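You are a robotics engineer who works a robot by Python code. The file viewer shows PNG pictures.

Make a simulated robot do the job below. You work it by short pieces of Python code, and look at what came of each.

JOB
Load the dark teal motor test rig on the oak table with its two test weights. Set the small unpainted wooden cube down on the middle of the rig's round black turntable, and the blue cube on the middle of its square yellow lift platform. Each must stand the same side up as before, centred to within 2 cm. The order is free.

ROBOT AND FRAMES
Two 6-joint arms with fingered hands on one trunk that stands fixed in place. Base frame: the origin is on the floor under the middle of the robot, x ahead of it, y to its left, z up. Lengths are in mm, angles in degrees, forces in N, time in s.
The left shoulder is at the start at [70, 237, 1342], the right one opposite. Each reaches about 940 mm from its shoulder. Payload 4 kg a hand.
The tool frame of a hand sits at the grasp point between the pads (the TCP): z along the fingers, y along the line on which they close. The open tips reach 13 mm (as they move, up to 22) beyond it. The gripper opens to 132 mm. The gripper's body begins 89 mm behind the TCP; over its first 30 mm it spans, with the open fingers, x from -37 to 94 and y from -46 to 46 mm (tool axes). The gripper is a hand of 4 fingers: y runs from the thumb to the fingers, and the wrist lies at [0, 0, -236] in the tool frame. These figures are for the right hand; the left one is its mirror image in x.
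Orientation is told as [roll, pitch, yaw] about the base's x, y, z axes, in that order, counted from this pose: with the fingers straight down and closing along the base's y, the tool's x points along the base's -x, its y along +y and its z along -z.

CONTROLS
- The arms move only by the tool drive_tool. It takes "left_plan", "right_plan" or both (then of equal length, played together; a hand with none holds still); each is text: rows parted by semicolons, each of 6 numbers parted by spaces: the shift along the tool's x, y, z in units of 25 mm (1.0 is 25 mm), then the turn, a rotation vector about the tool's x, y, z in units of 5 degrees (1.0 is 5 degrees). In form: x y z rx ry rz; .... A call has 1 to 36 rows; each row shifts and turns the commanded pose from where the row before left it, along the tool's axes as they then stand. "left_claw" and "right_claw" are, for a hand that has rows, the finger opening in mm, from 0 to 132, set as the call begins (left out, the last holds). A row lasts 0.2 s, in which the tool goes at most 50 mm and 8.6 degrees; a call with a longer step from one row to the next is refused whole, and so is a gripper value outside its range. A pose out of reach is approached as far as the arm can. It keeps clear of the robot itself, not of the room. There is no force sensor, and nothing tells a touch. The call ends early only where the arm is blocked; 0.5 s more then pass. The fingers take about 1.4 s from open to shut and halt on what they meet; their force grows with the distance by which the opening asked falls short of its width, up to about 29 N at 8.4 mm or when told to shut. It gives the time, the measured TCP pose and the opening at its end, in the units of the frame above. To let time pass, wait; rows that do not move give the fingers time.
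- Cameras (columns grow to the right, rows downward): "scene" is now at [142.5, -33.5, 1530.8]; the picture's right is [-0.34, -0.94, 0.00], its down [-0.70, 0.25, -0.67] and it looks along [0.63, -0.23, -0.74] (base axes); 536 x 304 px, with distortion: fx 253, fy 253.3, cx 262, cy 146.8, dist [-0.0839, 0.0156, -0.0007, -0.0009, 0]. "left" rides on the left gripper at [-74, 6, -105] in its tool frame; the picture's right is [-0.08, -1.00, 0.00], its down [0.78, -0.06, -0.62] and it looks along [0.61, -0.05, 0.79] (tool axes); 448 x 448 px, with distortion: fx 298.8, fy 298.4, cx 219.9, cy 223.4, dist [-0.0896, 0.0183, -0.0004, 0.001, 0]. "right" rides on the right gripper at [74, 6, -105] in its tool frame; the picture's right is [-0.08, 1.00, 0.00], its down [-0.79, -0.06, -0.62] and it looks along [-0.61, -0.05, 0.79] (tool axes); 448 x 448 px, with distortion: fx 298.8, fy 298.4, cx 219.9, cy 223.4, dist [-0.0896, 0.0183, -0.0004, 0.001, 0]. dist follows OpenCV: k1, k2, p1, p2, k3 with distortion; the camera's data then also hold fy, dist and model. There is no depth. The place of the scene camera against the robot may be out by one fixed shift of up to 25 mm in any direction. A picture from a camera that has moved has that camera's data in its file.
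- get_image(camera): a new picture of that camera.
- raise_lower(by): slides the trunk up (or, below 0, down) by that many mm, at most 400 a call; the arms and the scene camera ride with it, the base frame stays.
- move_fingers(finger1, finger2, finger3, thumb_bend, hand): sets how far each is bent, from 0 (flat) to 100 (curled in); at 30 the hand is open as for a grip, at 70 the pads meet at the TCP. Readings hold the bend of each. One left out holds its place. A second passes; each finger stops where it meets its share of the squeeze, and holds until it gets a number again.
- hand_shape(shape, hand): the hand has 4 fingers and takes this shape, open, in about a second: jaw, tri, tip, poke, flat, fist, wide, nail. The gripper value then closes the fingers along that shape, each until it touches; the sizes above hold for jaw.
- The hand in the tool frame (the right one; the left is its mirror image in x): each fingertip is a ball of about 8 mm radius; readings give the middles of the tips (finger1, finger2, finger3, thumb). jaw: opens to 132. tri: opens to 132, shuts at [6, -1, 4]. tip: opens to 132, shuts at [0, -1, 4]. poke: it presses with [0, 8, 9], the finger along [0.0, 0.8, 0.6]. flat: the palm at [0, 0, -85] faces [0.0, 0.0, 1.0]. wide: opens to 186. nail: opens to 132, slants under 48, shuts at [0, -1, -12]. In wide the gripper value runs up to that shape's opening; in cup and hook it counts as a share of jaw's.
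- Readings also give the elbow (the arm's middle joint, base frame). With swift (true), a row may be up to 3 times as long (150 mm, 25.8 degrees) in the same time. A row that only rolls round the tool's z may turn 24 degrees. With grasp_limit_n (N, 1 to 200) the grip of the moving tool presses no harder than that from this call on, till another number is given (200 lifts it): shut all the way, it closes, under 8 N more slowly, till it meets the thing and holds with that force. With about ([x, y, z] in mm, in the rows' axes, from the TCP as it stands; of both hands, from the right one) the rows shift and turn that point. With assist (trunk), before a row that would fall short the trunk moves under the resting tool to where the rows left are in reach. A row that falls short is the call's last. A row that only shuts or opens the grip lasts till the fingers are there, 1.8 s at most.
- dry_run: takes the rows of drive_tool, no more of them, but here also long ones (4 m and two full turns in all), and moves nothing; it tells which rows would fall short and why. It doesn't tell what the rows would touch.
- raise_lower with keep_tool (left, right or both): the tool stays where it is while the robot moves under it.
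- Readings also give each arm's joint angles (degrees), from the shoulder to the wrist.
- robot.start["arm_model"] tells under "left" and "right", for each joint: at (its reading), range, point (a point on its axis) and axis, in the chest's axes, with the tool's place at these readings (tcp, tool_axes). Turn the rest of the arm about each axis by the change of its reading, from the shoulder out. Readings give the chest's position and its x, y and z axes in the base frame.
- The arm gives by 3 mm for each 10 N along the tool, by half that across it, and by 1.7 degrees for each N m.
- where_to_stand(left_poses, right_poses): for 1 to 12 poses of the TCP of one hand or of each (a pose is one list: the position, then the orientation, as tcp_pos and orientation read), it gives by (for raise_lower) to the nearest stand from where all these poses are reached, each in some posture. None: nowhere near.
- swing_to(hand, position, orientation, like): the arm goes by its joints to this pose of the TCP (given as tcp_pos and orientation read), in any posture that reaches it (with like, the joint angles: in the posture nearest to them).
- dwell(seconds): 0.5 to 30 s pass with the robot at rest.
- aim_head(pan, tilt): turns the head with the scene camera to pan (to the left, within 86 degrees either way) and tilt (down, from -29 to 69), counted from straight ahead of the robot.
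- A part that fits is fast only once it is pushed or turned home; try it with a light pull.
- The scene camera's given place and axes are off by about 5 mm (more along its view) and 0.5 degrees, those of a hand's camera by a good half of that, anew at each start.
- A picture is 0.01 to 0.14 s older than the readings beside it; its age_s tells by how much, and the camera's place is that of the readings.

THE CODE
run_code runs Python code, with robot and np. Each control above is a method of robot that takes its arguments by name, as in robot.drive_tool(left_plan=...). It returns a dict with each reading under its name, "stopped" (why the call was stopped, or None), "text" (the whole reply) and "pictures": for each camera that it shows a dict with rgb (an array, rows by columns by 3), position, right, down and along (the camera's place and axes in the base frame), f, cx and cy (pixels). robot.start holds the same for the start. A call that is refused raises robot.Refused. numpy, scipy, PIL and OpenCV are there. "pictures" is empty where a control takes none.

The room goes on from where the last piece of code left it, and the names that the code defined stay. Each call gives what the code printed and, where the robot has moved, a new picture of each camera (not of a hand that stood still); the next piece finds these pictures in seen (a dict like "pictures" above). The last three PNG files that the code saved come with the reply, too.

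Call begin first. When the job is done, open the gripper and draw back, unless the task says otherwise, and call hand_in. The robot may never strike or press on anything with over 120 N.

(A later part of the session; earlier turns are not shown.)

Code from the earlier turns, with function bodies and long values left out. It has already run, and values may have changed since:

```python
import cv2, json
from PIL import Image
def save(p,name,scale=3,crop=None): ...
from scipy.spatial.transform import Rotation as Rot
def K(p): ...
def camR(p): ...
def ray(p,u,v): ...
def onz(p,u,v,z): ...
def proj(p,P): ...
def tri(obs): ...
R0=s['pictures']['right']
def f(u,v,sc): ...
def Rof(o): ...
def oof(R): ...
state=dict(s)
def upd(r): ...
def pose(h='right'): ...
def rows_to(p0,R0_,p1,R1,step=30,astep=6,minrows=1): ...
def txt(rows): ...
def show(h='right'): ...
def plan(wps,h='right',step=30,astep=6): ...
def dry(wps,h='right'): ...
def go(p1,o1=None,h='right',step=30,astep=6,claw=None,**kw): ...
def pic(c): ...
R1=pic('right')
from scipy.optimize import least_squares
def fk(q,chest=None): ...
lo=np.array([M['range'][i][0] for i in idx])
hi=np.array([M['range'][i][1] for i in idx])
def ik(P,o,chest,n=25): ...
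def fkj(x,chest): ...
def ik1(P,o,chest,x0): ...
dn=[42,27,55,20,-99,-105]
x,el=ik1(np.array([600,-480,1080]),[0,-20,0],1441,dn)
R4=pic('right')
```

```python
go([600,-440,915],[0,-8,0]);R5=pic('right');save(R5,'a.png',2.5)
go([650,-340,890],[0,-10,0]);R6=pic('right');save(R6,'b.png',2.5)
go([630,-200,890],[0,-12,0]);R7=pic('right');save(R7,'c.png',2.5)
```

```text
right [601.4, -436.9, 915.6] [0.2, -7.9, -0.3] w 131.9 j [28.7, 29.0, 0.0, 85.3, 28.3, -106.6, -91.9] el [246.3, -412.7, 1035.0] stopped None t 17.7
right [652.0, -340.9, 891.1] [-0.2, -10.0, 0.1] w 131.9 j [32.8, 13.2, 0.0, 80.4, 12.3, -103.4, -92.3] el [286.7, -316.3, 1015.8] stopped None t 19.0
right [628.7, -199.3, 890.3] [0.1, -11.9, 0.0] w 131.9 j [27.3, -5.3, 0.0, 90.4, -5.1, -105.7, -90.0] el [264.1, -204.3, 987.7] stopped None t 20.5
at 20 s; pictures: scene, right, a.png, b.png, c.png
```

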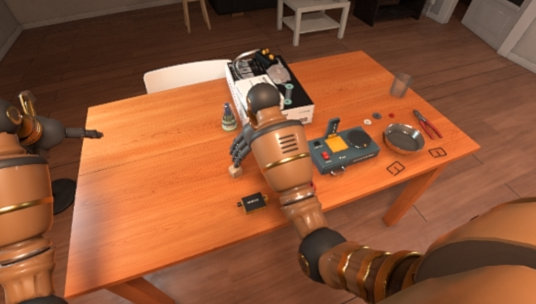

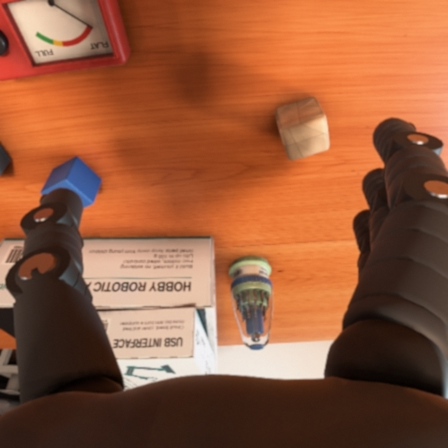

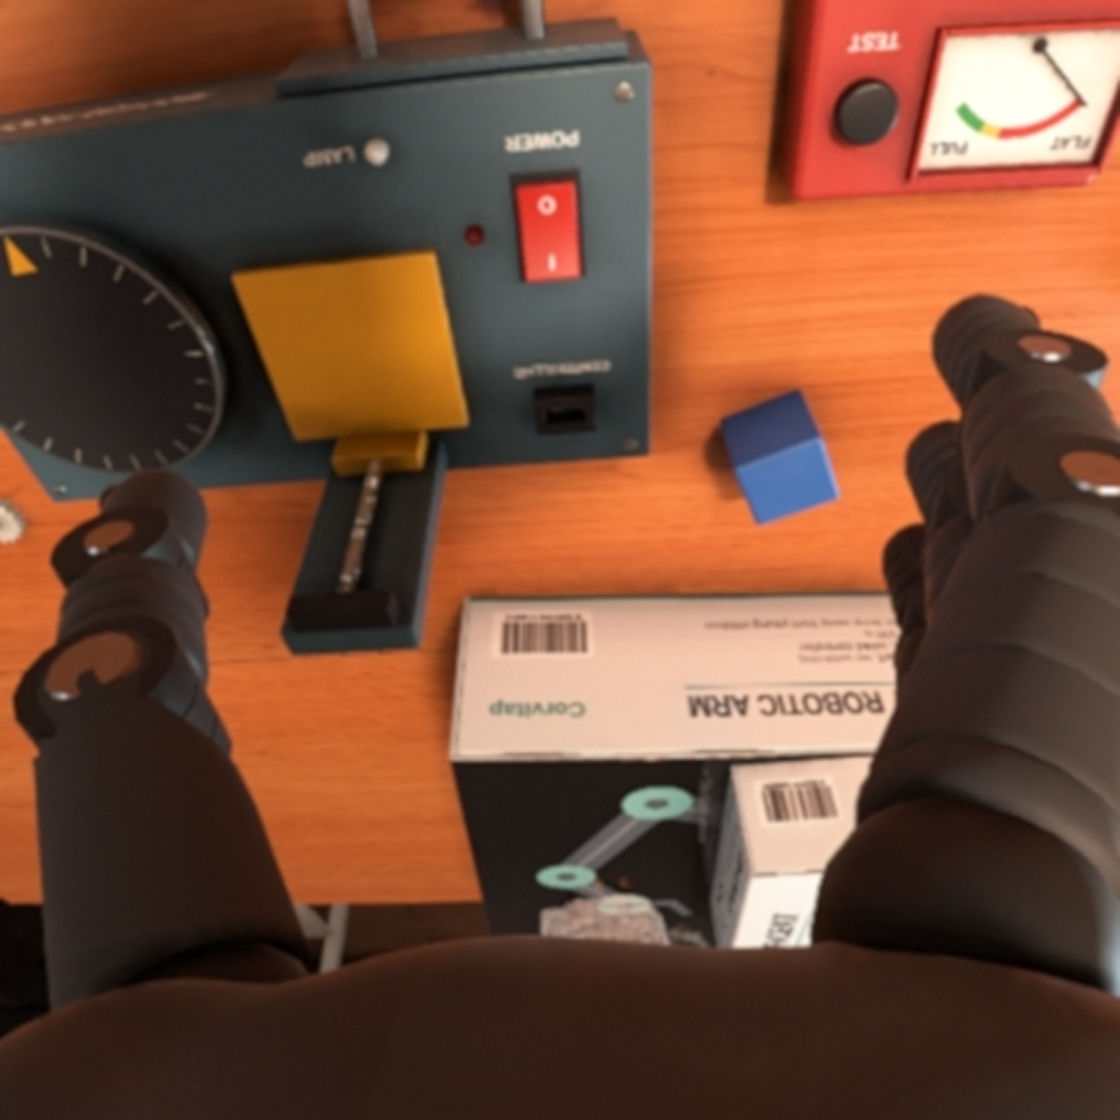

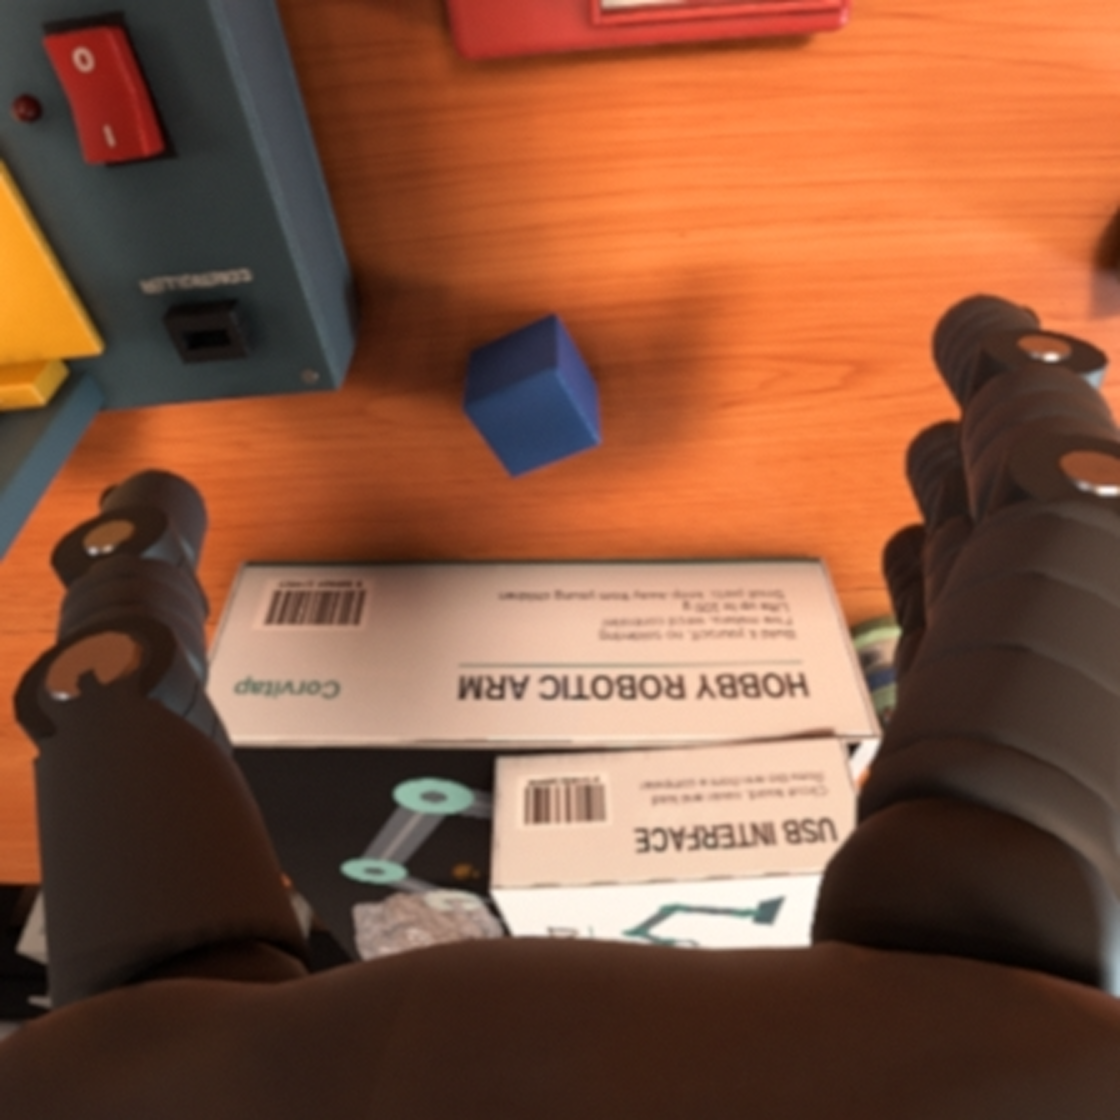

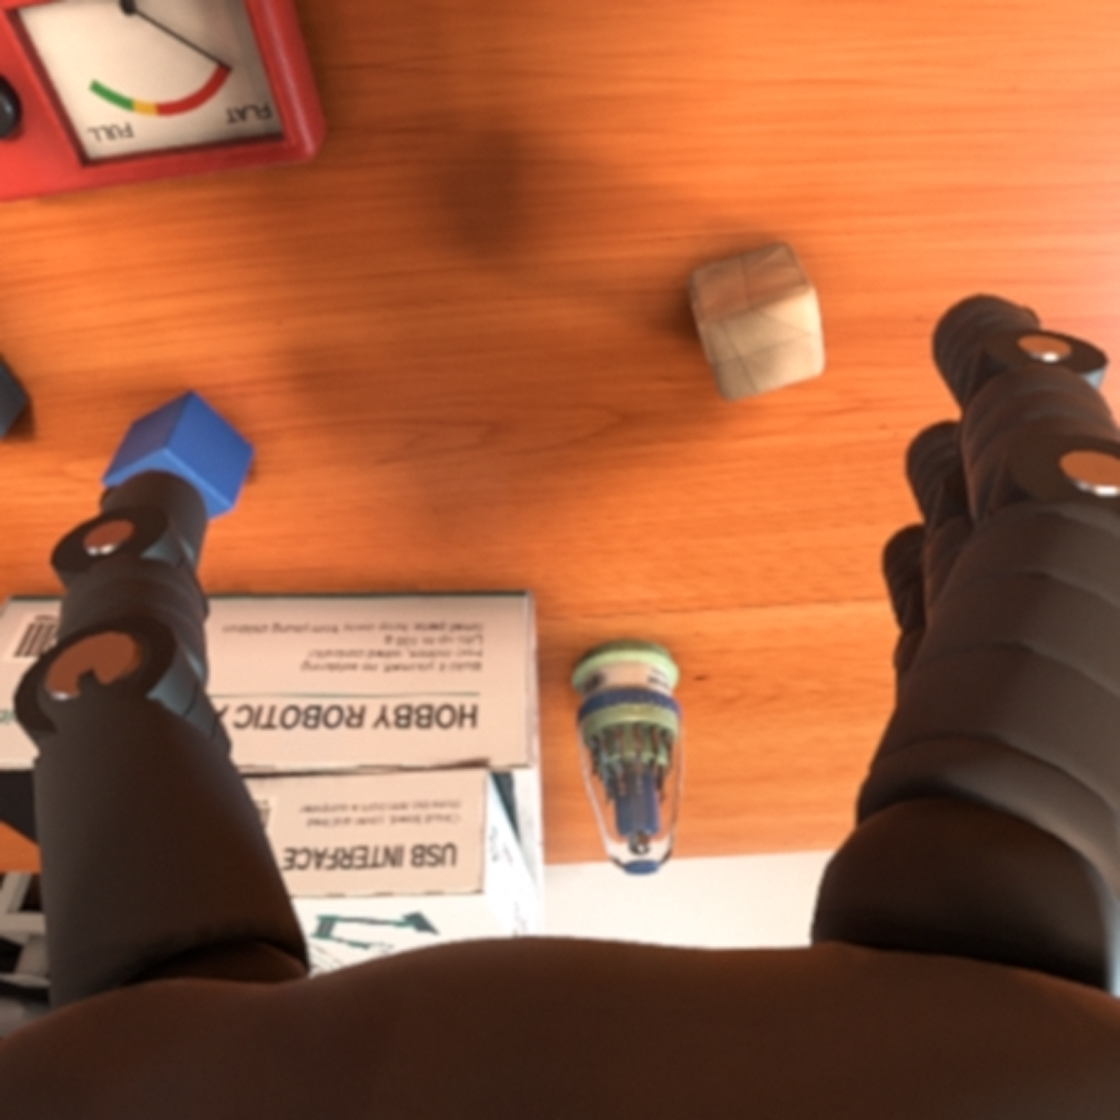

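```python
V={'0':R0,'1':R1,'4':R4,'5':R5,'6':R6,'7':R7}
OB={
'pl1':{'0':(372,626),'1':(625,428),'4':(599,282),'5':(234,273)},
'pl2':{'0':(476,620),'1':(768,420),'4':(807,269),'5':(435,252)},
'pl3':{'0':(491,696),'1':(760,537),'4':(778,432),'5':(468,425),'6':(103,353)},
'pl4':{'0':(392,700),'1':(628,545),'4':(603,443),'5':(297,440)},
'lamp':{'0':(451,582),'1':(747,357),'4':(782,172),'5':(376,152)},
'led':{'0':(496,612),'1':(794,410),'4':(846,256),'5':(474,235),'6':(27,107)},
'O':{'1':(852,395),'4':(934,234),'5':(547,205),'6':(83,60)},
'scr1':{'1':(908,327),'4':(1032,130),'5':(624,91)},
'scr2':{'1':(864,550),'5':(631,445),'6':(310,377)},
'scr3':{'1':(422,577),'4':(329,486),'5':(61,490)},
'mark':{'0':(263,620),'1':(483,413),'4':(386,264),'5':(19,261)},
'mast1':{'0':(396,825),'1':(671,694),'4':(659,661),'5':(291,652)},
'mast2':{'0':(466,826),'1':(766,689),'4':(786,654),'5':(417,646)},
'boxb1':{'0':(484,771),'5':(466,598),'6':(243,563),'7':(10,597)},
'boxb2':{'0':(824,769),'6':(822,559),'7':(530,592)},
'ring':{'0':(604,913),'5':(657,804),'6':(433,796)},
'b_tl':{'5':(734,466),'6':(464,406),'7':(104,479)},
'b_tr':{'5':(820,436),'6':(556,367),'7':(163,445)},
'b_fr':{'5':(839,497),'6':(601,441),'7':(229,509)},
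'b_fl':{'5':(759,524),'6':(515,477)},
'b_br':{'5':(799,391),'6':(555,314),'7':(191,391)},
'b_bl':{'5':(723,420),'6':(471,353)},
'needle':{'5':(1082,103),'7':(229,69)},
}
def corr(p,c):
    q=dict(p);R=camR(p);R2_=R@Rot.from_rotvec(np.radians(c[:3])).as_matrix()
    q['position']=p['position']+R@c[3:6];q['right'],q['down'],q['along']=R2_.T;return q
def resid(c):
    W={k:corr(p,c) for k,p in V.items()};e=[]
    for n,o in OB.items():
        X=tri_raw([(W[k],*f(*uv,2.5)) for k,uv in o.items()])
        for k,uv in o.items(): e+=list(proj(W[k],X)[0]-f(*uv,2.5))
    return np.r_[np.array(e)/.7,c[:3]/.3,c[3:]/3]
def tri_raw(obs):
    A=np.zeros((3,3));b=np.zeros(3)
    for p,u,v in obs:
        o,d=ray(p,u,v);M_=np.eye(3)-np.outer(d,d);A+=M_;b+=M_@o
    return np.linalg.solve(A,b)
rr=least_squares(resid,np.zeros(6),loss='soft_l1',diff_step=None);CC=rr.x;print(CC,np.std(resid(np.zeros(6))),np.std(resid(CC)))
for n,o in OB.items(): print(n,tri([(V[k],*f(*uv,2.5)) for k,uv in o.items()]),tri([(corr(V[k],CC),*f(*uv,2.5)) for k,uv in o.items()]))
```

```text
[-0.50868862 -0.22188457 -0.35326182  0.32444964  2.20745092  0.90604288] 0.9361761413797897 0.6797287739770296
pl1 (array([ 603.7, -532.6,  791.4]), [1.6, 1.2, 0.9, 0.5]) (array([ 607.4, -534. ,  795.5]), [0.5, 0.7, 0.3, 0.1])
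pl2 (array([ 603.5, -470.2,  792. ]), [2.1, 1.5, 0.6, 0.5]) (array([ 607.2, -471.8,  795.3]), [0.9, 0.9, 0.3, 0.2])
pl3 (array([ 664.9, -469.4,  795.5]), [1.4, 2.0, 1.0, 0.7, 0.3]) (array([ 668.9, -470.8,  798.6]), [0.5, 1.5, 0.9, 0.7, 0.5])
pl4 (array([ 665.5, -532.6,  794.7]), [2.0, 1.4, 0.9, 0.4]) (array([ 669. , -533.8,  799. ]), [1.1, 1.0, 0.4, 0.8])
lamp (array([ 574.8, -481.2,  789.9]), [1.3, 1.3, 0.6, 0.7]) (array([ 578.6, -482.8,  793.2]), [0.2, 0.8, 0.6, 0.2])
led (array([ 600.9, -458.3,  789.5]), [2.3, 1.3, 1.0, 0.3, 0.3]) (array([ 604.9, -459.9,  792.1]), [1.1, 0.9, 0.2, 0.1, 0.2])
O (array([ 592.1, -435.9,  796.8]), [0.7, 0.5, 0.5, 0.1]) (array([ 596. , -437.5,  798.2]), [0.6, 0.4, 0.4, 0.1])
scr1 (array([ 566.4, -413.6,  789.4]), [0.2, 0.4, 0.3]) (array([ 570.5, -415.1,  790.1]), [0.3, 0.1, 0.3])
scr2 (array([ 682.1, -412.6,  791. ]), [0.5, 0.5, 0.3]) (array([ 686.4, -414.1,  792.8]), [0.4, 0.4, 0.3])
scr3 (array([ 682. , -637.4,  790.7]), [1.2, 1.8, 0.7]) (array([ 686.3, -638.7,  794.5]), [1.2, 1.7, 0.5])
mark (array([ 589. , -593.4,  797.5]), [1.7, 1.4, 1.3, 0.7]) (array([ 592.7, -594.2,  802.1]), [0.6, 0.9, 0.7, 0.3])
mast1 (array([ 682.3, -521.2,  876.3]), [2.8, 1.0, 1.2, 0.7]) (array([ 685.7, -521.9,  879.7]), [1.4, 0.5, 0.4, 0.6])
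mast2 (array([ 682.2, -482. ,  877.1]), [1.5, 0.8, 0.7, 0.6]) (array([ 685.6, -482.8,  880.2]), [0.4, 0.3, 0.4, 0.4])
boxb1 (array([ 812.5, -498.4,  743.5]), [1.1, 0.9, 0.6, 0.5]) (array([ 816. , -499.4,  749.4]), [0.3, 0.6, 0.7, 0.4])
boxb2 (array([ 827.8, -222.4,  748.4]), [1.0, 0.9, 0.3]) (array([ 831.5, -224. ,  752.2]), [0.5, 0.2, 0.4])
ring (array([ 865.6, -406.4,  841.1]), [1.8, 1.5, 0.4]) (array([ 869.8, -407. ,  845.3]), [1.1, 0.9, 0.4])
b_tl (array([ 707.2, -370.7,  776.9]), [0.1, 0.5, 0.4]) (array([ 710.8, -372.1,  780.2]), [0.6, 0.6, 0.4])
b_tr (array([ 693. , -339.1,  778.9]), [0.4, 0.7, 1.1]) (array([ 696.7, -340.6,  781.6]), [0.3, 0.7, 0.5])
b_fr (array([ 723.2, -326.3,  781.4]), [0.7, 0.9, 0.4]) (array([ 726.9, -327.8,  784.2]), [0.8, 1.2, 0.7])
b_fl (array([ 740.6, -357. ,  776.8]), [0.0, 0.0]) (array([ 745. , -358.3,  778.9]), [0.1, 0.1])
b_br (array([ 693.4, -339. ,  746.8]), [0.6, 0.4, 0.6]) (array([ 697.4, -340.8,  749.5]), [0.5, 0.7, 0.3])
b_bl (array([ 706.6, -369.9,  746.4]), [0.0, 0.0]) (array([ 711.2, -371.5,  748.2]), [0.1, 0.1])
needle (array([ 582.3, -274.1,  768.3]), [0.6, 0.6]) (array([ 586.4, -276. ,  769.1]), [0.8, 0.8])
at 20 s; pictures: none, as the robot has not moved
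```

```python
for uv in [(701,322),(812,284),(826,372),(725,403)]: print(onz(corr(R7,CC),*f(*uv,2.5),783))
for uv in [(690,272),(786,240)]: print(onz(corr(R7,CC),*f(*uv,2.5),750))
go([645,-128,870],[0,-10,15]);R8=pic('right');save(R8,'a.png',2.5)
for sh in ('tri','tip'):
    r=upd(robot.hand_shape(shape=sh,hand='right'));print(sh,r['right_fingertips'],r['right_bend'])
    r=upd(robot.drive_tool(right_plan='0 0 0 0 0 0',right_claw=34));print(sh,r['right_fingertips'],r['right_bend'],r['right_grip_width'])
    save(pic('right'),sh+'.png',2)
```

```text
[ 662.95588304 -156.27196295  783.        ]
[ 652.37158333 -124.97294734  783.        ]
[ 684.16776298 -114.73287838  783.        ]
[ 694.46027139 -146.06437194  783.        ]
[ 665.21650091 -154.87808666  750.        ]
[ 655.88481836 -124.54463582  750.        ]
right [644.6, -128.5, 867.2] [0.1, -10.1, 15.1] w 131.9 j [30.6, -12.3, 0.0, 80.2, -8.9, -101.1, -102.1] el [271.1, -158.8, 1003.8] stopped None t 21.6
tri [[23.2, 73.4, 4.6], [-0.1, 74.2, 5.3], [-23.8, 101.3, -11.2], [0.1, -75.9, 4.6]] [30.0, 30.0, 3.0, 27.0]
tri [[23.4, 22.6, 5.0], [0.4, 23.9, 5.2], [-22.6, 101.8, -12.1], [-0.2, -23.9, 2.4]] [61.0, 61.0, 1.0, 60.0] 32.3
tip [[23.1, 98.1, -8.7], [-0.3, 73.7, 5.0], [-22.6, 101.8, -12.1], [-0.3, -70.9, 5.8]] [6.0, 31.0, 1.0, 32.0]
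tip [[23.8, 96.9, -7.4], [0.5, 25.6, 5.1], [-23.0, 99.0, -9.4], [0.7, -26.1, 4.0]] [6.0, 60.0, 4.0, 59.0] 34.4
at 29 s; pictures: scene, right, a.png, tri.png, tip.png
```

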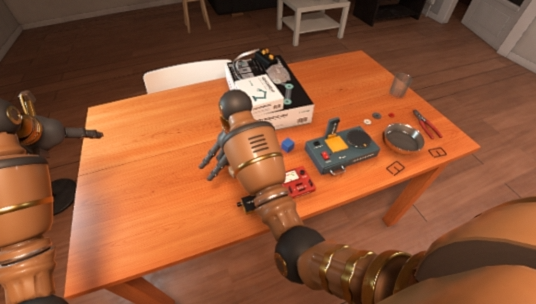

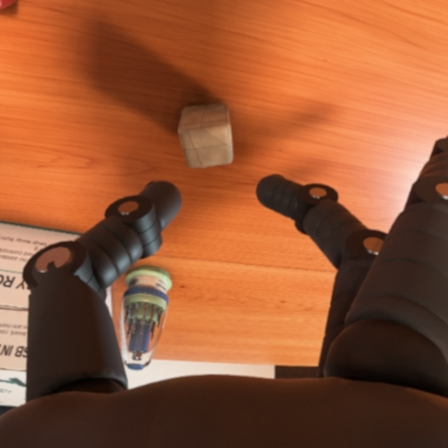

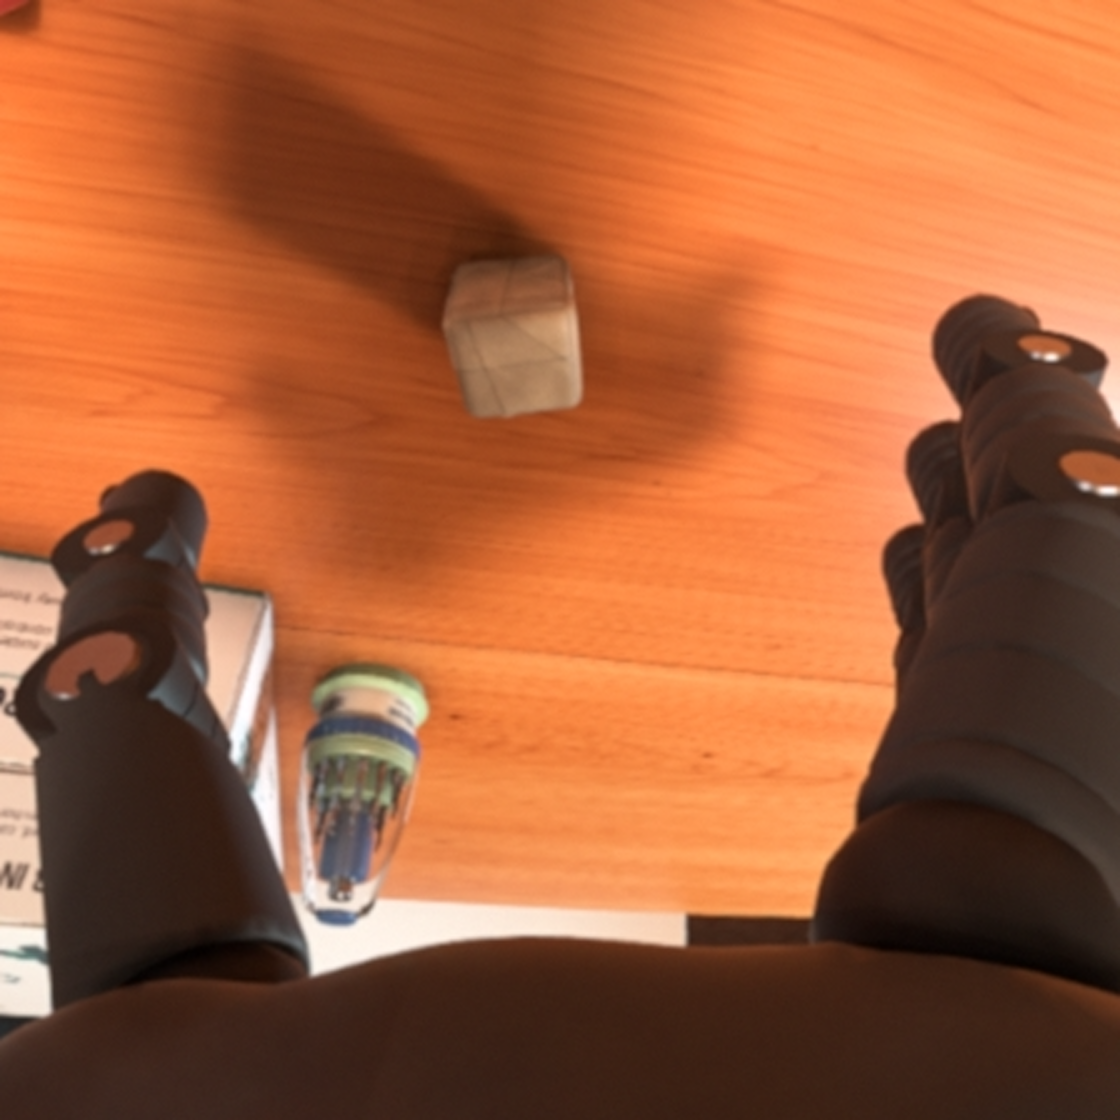

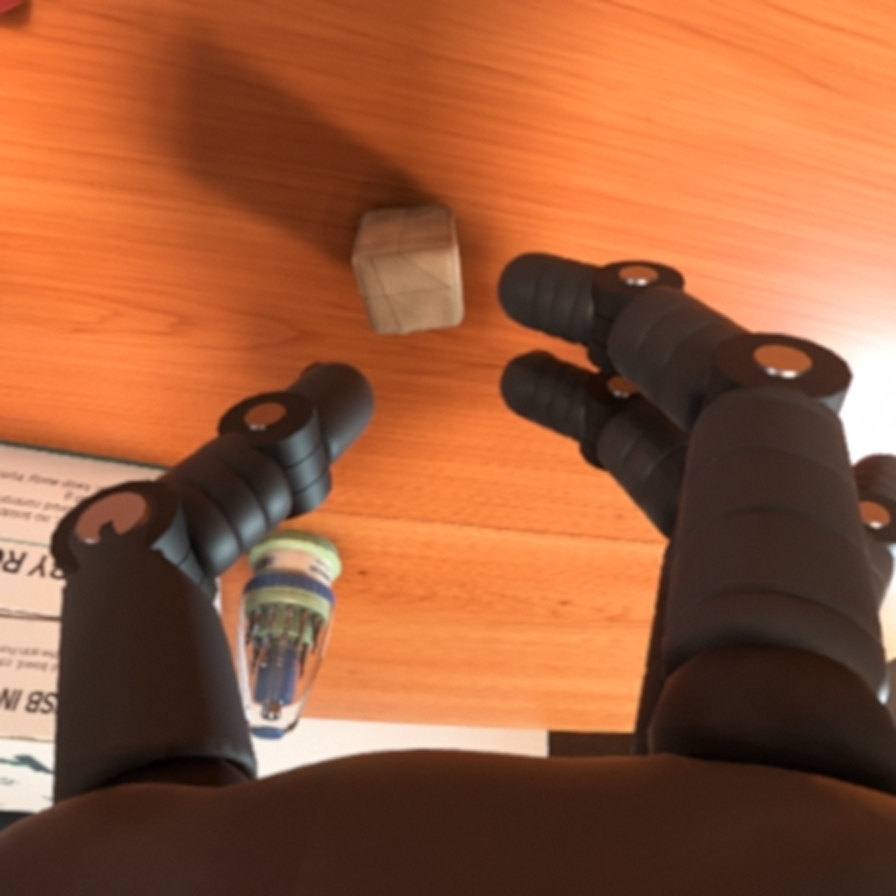

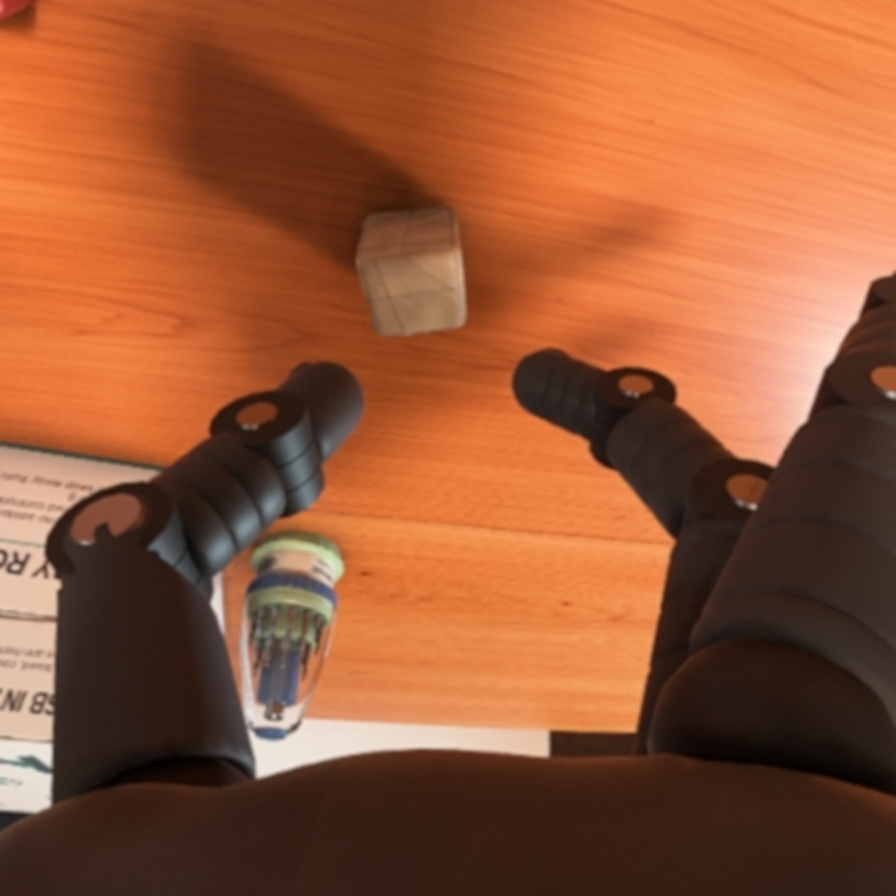

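```python
def cube_pts(c,yaw,a):
    R=Rot.from_euler('z',yaw,degrees=True).as_matrix()
    return np.array([np.array(c)+R@np.array([i,j,k])*a/2 for i in(-1,1) for j in(-1,1) for k in(-1,1)])
EDG=[(i,j) for i in range(8) for j in range(i) if bin(i^j).count('1')==1]
def overlay(p,cubes=[],pts=[],lines=[],sc=4,ctr=None,half=70,cc=True):
    q=corr(p,CC) if cc else p
    im=cv2.resize(p['rgb'],None,fx=sc,fy=sc,interpolation=cv2.INTER_CUBIC)
    g=lambda uv:tuple(int(round((x+.5)*sc-.5)) for x in uv)
    for c in cubes:
        uv=proj(q,cube_pts(*c))
        for i,j in EDG: cv2.line(im,g(uv[i]),g(uv[j]),(0,255,0),1)
    for L in lines:
        uv=proj(q,L)
        for i in range(len(uv)-1): cv2.line(im,g(uv[i]),g(uv[i+1]),(0,255,255),1)
    for P in pts: cv2.drawMarker(im,g(proj(q,P)[0]),(255,0,255),cv2.MARKER_CROSS,12,1)
    if ctr is not None:
        u,v=g(proj(q,ctr)[0]);h=int(half*sc);im=cv2.copyMakeBorder(im,h,h,h,h,cv2.BORDER_CONSTANT)[v:v+2*h,u:u+2*h]
    return im
WOOD=([674.5,-135.5,767],18,34);BLUE=([720,-350,767],24,34)
a=np.hstack([overlay(p,[WOOD],ctr=WOOD[0],half=50) for p in (R7,R8)]+[overlay(p,[BLUE],ctr=BLUE[0],half=50) for p in (R5,R6)])
Image.fromarray(a).save('a.png')
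# turntable rim
rim=[(265,345),(290,275),(400,229),(500,268),(557,355),(520,441),(430,472),(325,432)]
for z in (798,801):
    P=np.array([onz(corr(R4,CC),*f(*uv,2.5),z) for uv in rim])
    A=np.c_[2*P[:,:2],np.ones(len(P))];c=np.linalg.lstsq(A,(P[:,:2]**2).sum(1),rcond=None)[0];print(z,c[:2],np.sqrt(c[2]+c[0]**2+c[1]**2))
for ch in (1260,1230,1200):
  print('chest',ch)
  for P,y in (([674,-135,776],18),([674,-135,880],18),([600,-350,880],18),([600,-594,880],18),([628,-594,826],18),([720,-350,776],24),([720,-350,880],24),([610,-420,880],0),([638,-502,824],0),([610,-502,900],0)):
    x,el=ik1(np.array(P),[0,-12,y],ch,dn)
    print(P,'none' if x is None else str(x.round(0).astype(int).tolist())+(' OK' if (x>lo).all() and (x<hi).all() else ' XX'),None if el is None else el.round())
```

```text
798 [ 631.75769208 -595.1493466 ] 46.621755735948426
801 [ 629.63427226 -594.37183371] 45.93009037038927
chest 1260
[674, -135, 776] [33, -10, 67, -5, -88, -104] OK [ 286. -177.  979.]
[674, -135, 880] [37, -11, 78, -6, -103, -104] OK [ 305. -169.  996.]
[600, -350, 880] [25, 21, 94, 25, -108, -105] OK [ 241. -363.  970.]
[600, -594, 880] [33, 44, 63, 43, -93, -125] OK [ 238. -484. 1061.]
[628, -594, 826] [40, 38, 48, 36, -85, -132] OK [ 274. -456. 1062.]
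[720, -350, 776] [45, 12, 46, 15, -81, -123] OK [ 338. -314. 1033.]
[720, -350, 880] [46, 14, 60, 16, -96, -120] OK [ 342. -323. 1042.]
[610, -420, 880] [27, 27, 89, 27, -103, -91] OK [ 240. -402.  990.]
[638, -502, 824] [32, 31, 67, 29, -90, -101] OK [ 258. -419. 1015.]
[610, -502, 900] [30, 37, 81, 36, -100, -95] OK [ 238. -452. 1026.]
chest 1230
[674, -135, 776] [33, -10, 71, -6, -93, -104] OK [ 289. -175.  952.]
[674, -135, 880] [38, -11, 80, -6, -107, -104] OK [ 313. -168.  975.]
[600, -350, 880] [27, 21, 96, 26, -112, -104] OK [ 251. -367.  949.]
[600, -594, 880] [35, 45, 66, 44, -96, -124] OK [ 240. -490. 1040.]
[628, -594, 826] [40, 39, 52, 37, -89, -130] OK [ 272. -462. 1036.]
[720, -350, 776] [44, 13, 51, 16, -86, -122] OK [ 336. -317. 1002.]
[720, -350, 880] [48, 14, 62, 16, -100, -119] OK [ 348. -324. 1020.]
[610, -420, 880] [29, 28, 90, 28, -107, -90] OK [ 249. -406.  969.]
[638, -502, 824] [33, 32, 70, 30, -94, -100] OK [ 261. -426.  991.]
[610, -502, 900] [32, 38, 83, 37, -104, -95] OK [ 245. -457. 1006.]
chest 1200
[674, -135, 776] [34, -10, 74, -6, -97, -104] OK [ 294. -172.  927.]
[674, -135, 880] [41, -11, 82, -7, -111, -104] OK [ 323. -166.  954.]
[600, -350, 880] [30, 22, 98, 27, -115, -103] XX [ 263. -371.  928.]
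[600, -594, 880] [37, 46, 68, 45, -100, -123] OK [ 243. -494. 1019.]
[628, -594, 826] [41, 40, 55, 38, -93, -129] OK [ 272. -468. 1013.]
[720, -350, 776] [45, 13, 55, 16, -90, -121] OK [ 337. -319.  975.]
[720, -350, 880] [50, 14, 64, 17, -104, -119] OK [ 354. -326.  999.]
[610, -420, 880] [31, 29, 92, 29, -111, -89] OK [ 259. -410.  949.]
[638, -502, 824] [34, 33, 73, 30, -97, -99] OK [ 265. -431.  969.]
[610, -502, 900] [34, 39, 84, 37, -107, -94] OK [ 253. -460.  986.]
at 29 s; pictures: a.png
```

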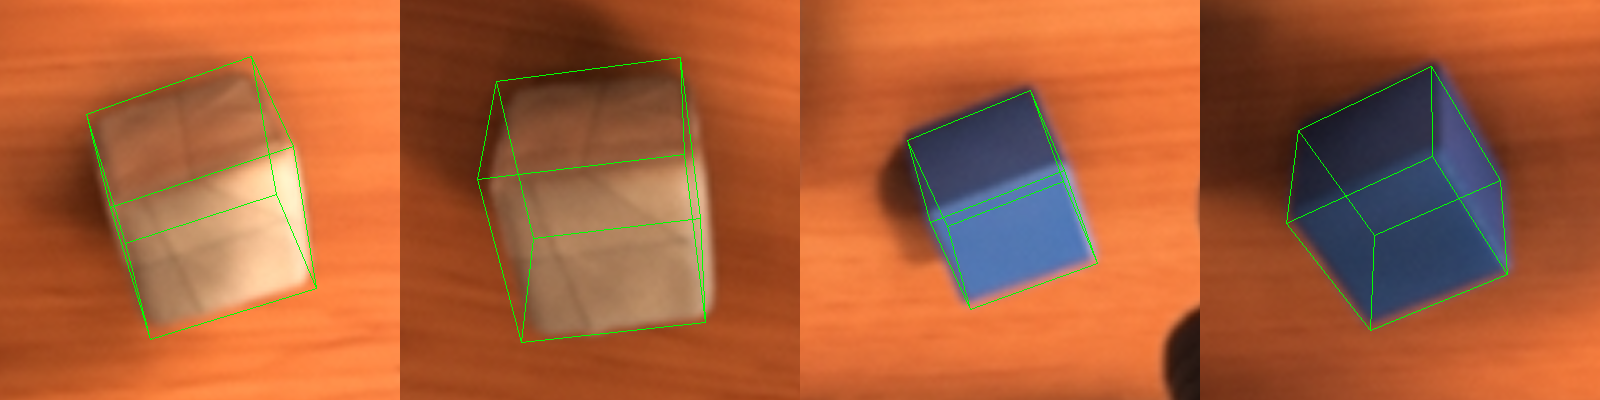

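```python
r=upd(robot.drive_tool(right_plan='0 0 0 0 0 0',right_claw=70))
r=upd(robot.raise_lower(by=-30));show();print(state['chest position'])
go([672.5,-134.8,812],[0,-12,18],step=15)
print(state['right_fingertips'])
R9=pic('right')
def tips():
    p,R=pose();return [p+R@np.array(t) for t in state['right_fingertips']]
Image.fromarray(overlay(R9,[WOOD],pts=tips(),sc=2.5)).save('a.png')
```

```text
right [644.1, -130.0, 839.1] [0.1, -10.2, 15.1] w 68.8 j [30.4, -12.3, 0.0, 80.6, -8.9, -101.3, -102.2] el [272.5, -159.9, 976.1] stopped None t 31.5
[0.5, 1.0, 1262.6]
right [672.2, -134.5, 810.9] [0.0, -12.2, 17.8] w 68.8 j [32.8, -10.1, 0.0, 72.2, -5.7, -93.4, -104.1] el [287.3, -174.6, 982.5] stopped None t 32.5
[[23.0, 98.3, -7.6], [0.1, 43.4, 4.6], [-23.0, 99.0, -9.4], [0.3, -43.8, 3.3]]
at 32 s; pictures: scene, right, left, a.png
```

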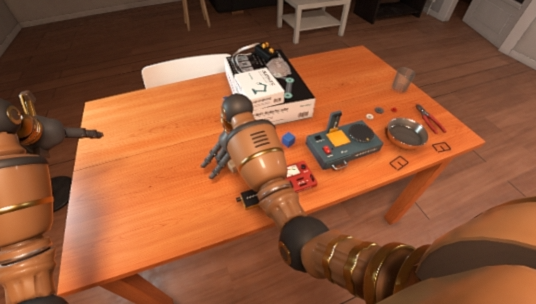

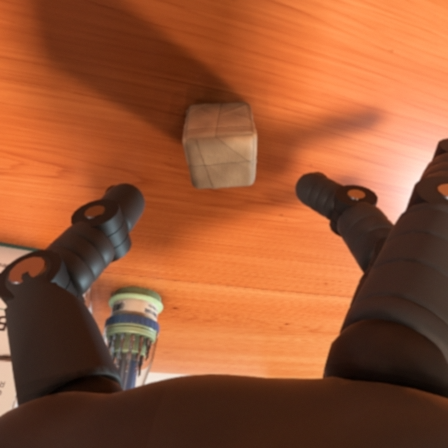

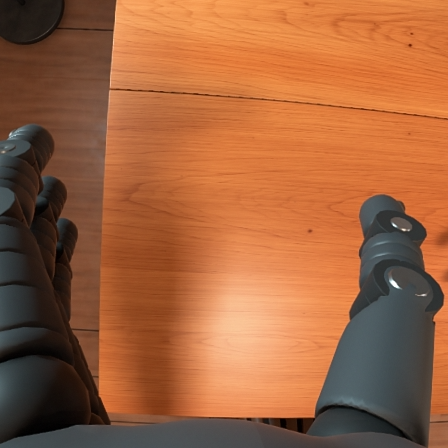

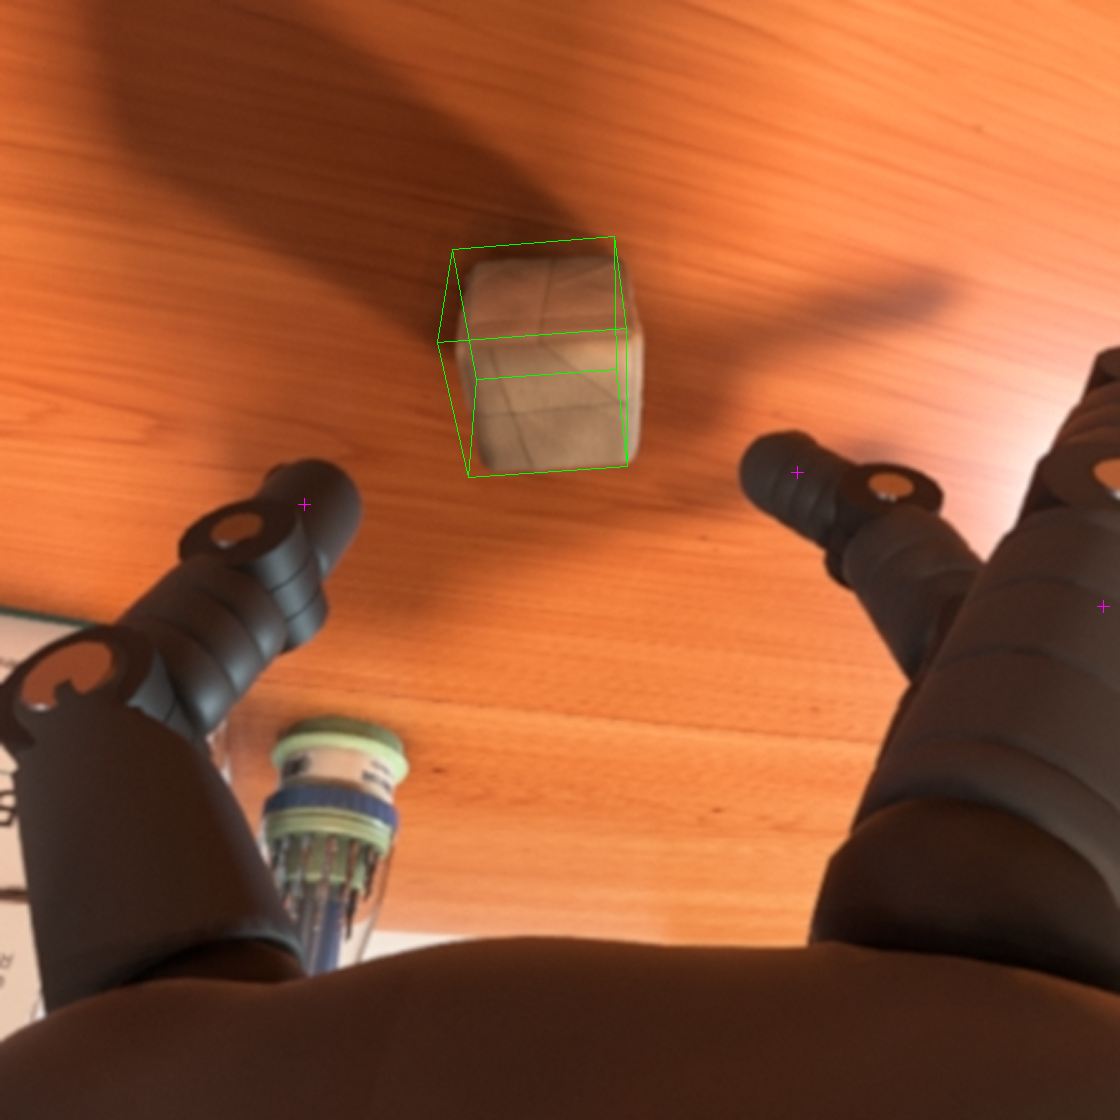

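```python
WOOD=([674.5,-132.7,767],18,34)
go([673.5,-133,775],[0,-12,18],step=8)
R10=pic('right')
Image.fromarray(overlay(R10,[WOOD],pts=tips(),sc=2.5)).save('a.png')
```

```text
right [673.5, -133.4, 774.6] [0.0, -12.0, 18.2] w 68.8 j [32.4, -9.8, 0.0, 66.8, -5.4, -87.8, -104.2] el [284.1, -175.0, 978.6] stopped None t 33.9
at 34 s; pictures: scene, right, a.png
```

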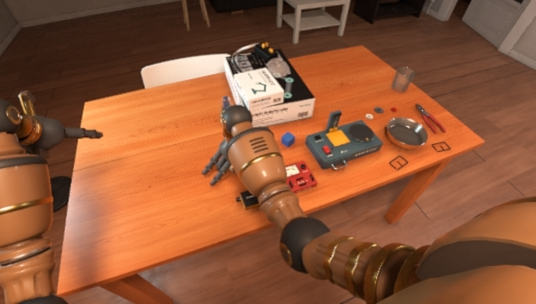

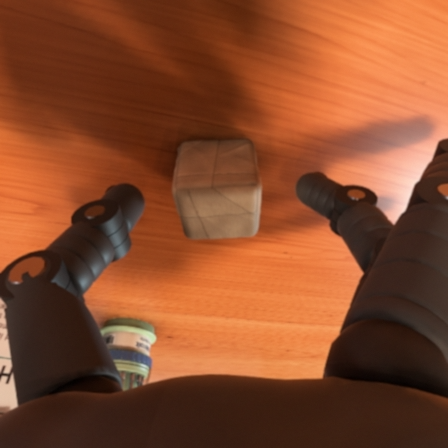

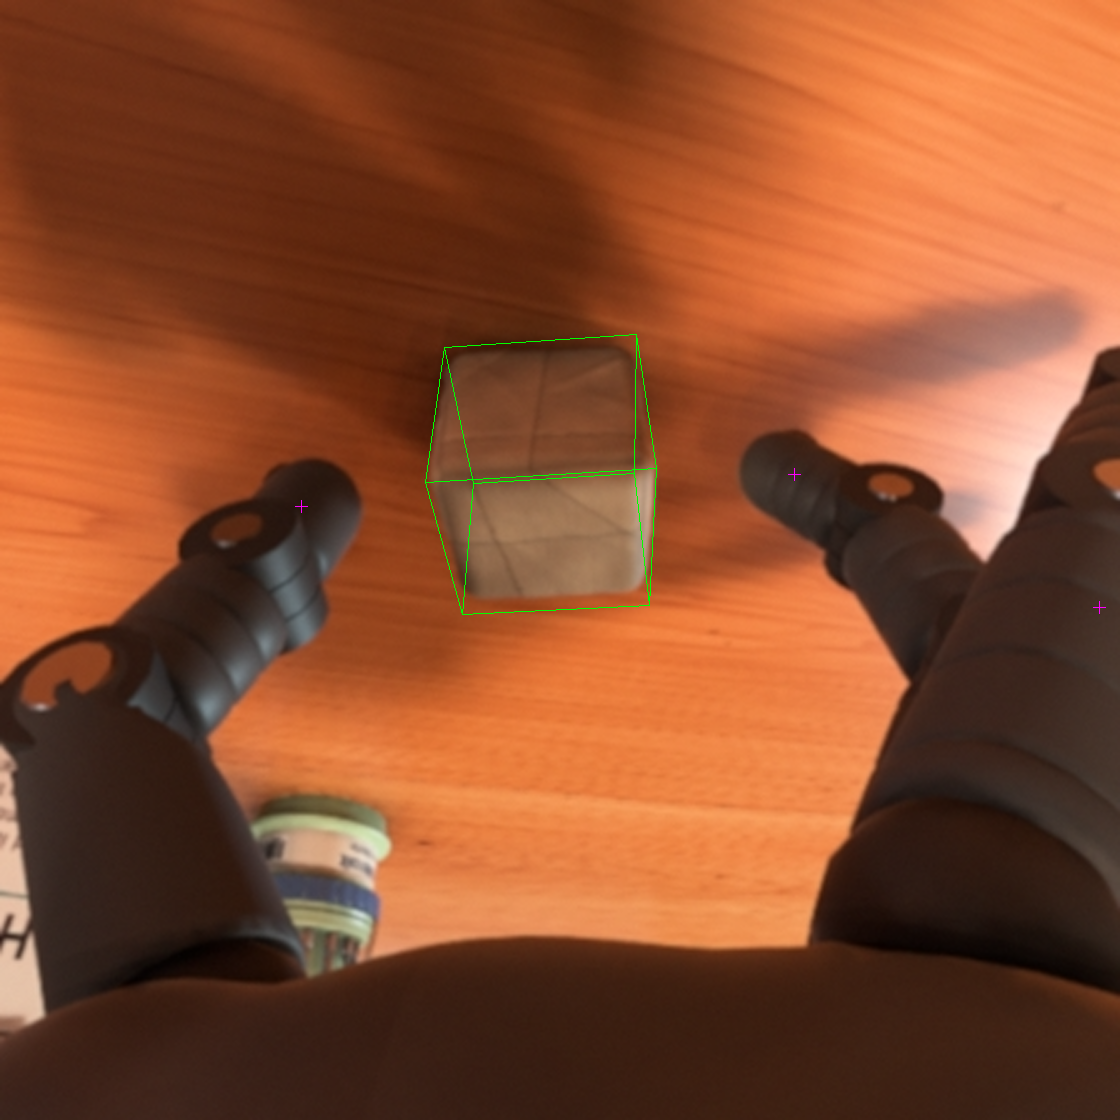

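```python
r=upd(robot.drive_tool(right_plan='0 0 0 0 0 0',right_claw=44));show()
r=upd(robot.drive_tool(right_plan='0 0 0 0 0 0',right_claw=0,grasp_limit_n=7));show();print(state['right_fingertips'])
r=upd(robot.dwell(seconds=.5));show();print(state['right_fingertips'])
GW=pose()
R11=pic('right')
Image.fromarray(overlay(R11,[WOOD],pts=tips(),sc=2.5)).save('a.png')
```

```text
right [672.6, -135.0, 775.8] [0.0, -12.0, 18.2] w 44.0 j [32.3, -9.6, 0.0, 67.1, -5.3, -87.9, -104.2] el [287.8, -178.1, 980.3] stopped None t 35.2
right [674.9, -133.2, 775.2] [0.0, -12.0, 18.1] w 31.9 j [32.4, -9.6, 0.0, 66.9, -5.3, -87.8, -104.1] el [285.7, -174.7, 979.9] stopped None t 36.5
[[22.5, 95.2, -5.9], [0.0, 24.8, 4.6], [-23.0, 95.4, -6.2], [0.4, -24.8, 3.2]]
right [674.9, -133.4, 775.3] [0.0, -12.0, 18.1] w 31.6 j [32.3, -9.7, 0.0, 66.9, -5.3, -87.8, -104.1] el [285.7, -174.7, 979.9] stopped None t 37.0
[[23.0, 85.7, 1.3], [0.0, 24.8, 4.6], [-23.4, 87.4, -1.1], [0.4, -24.8, 3.2]]
at 37 s; pictures: scene, right, a.png
```

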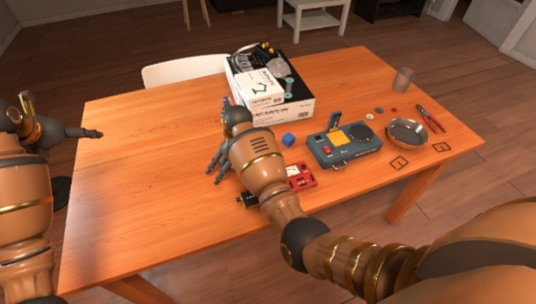

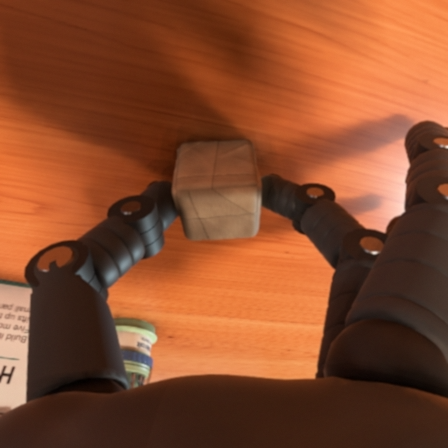

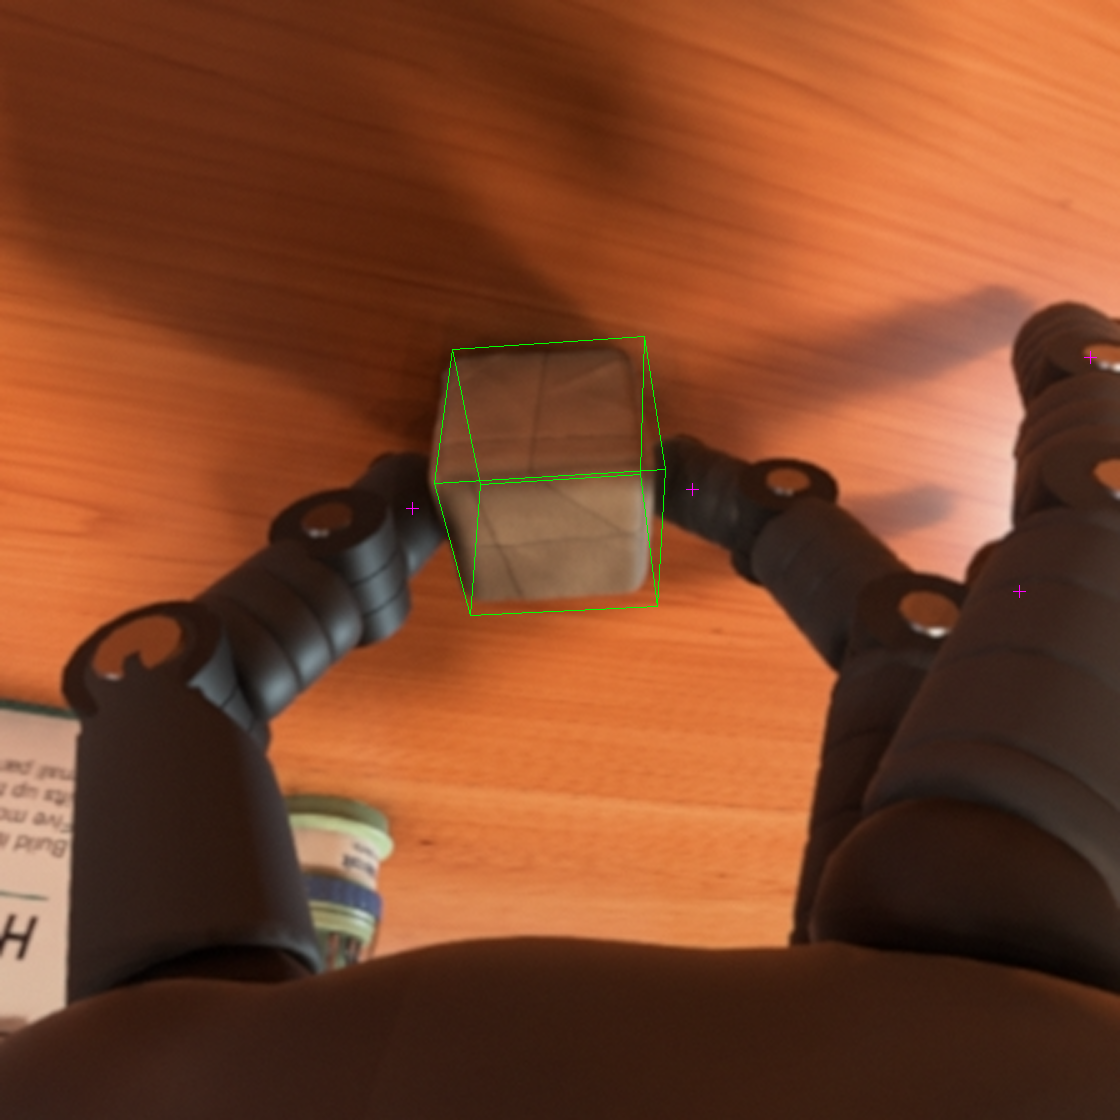

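```python
r=upd(robot.dwell(seconds=1.5));show();print(state['right_fingertips'])
GW=pose()
go([673.5,-133,815],[0,-12,18],step=8);print(state['right_fingertips'])
R12=pic('right');save(R12,'a.png',2.5)
```

```text
right [674.5, -132.7, 775.4] [0.0, -12.0, 18.2] w 31.6 j [32.3, -9.7, 0.0, 67.0, -5.4, -87.8, -104.1] el [286.1, -178.0, 981.8] stopped None t 38.5
[[23.1, 78.6, 3.4], [0.0, 24.8, 4.6], [-22.6, 87.1, 0.2], [0.4, -24.8, 3.2]]
right [671.6, -134.6, 816.1] [0.0, -12.0, 17.8] w 31.6 j [33.0, -10.2, 0.0, 72.5, -5.9, -94.1, -104.0] el [285.4, -173.1, 984.7] stopped None t 39.9
[[23.1, 78.6, 3.4], [0.0, 24.8, 4.6], [-22.6, 87.1, 0.2], [0.4, -24.8, 3.2]]
at 40 s; pictures: scene, right, a.png
```

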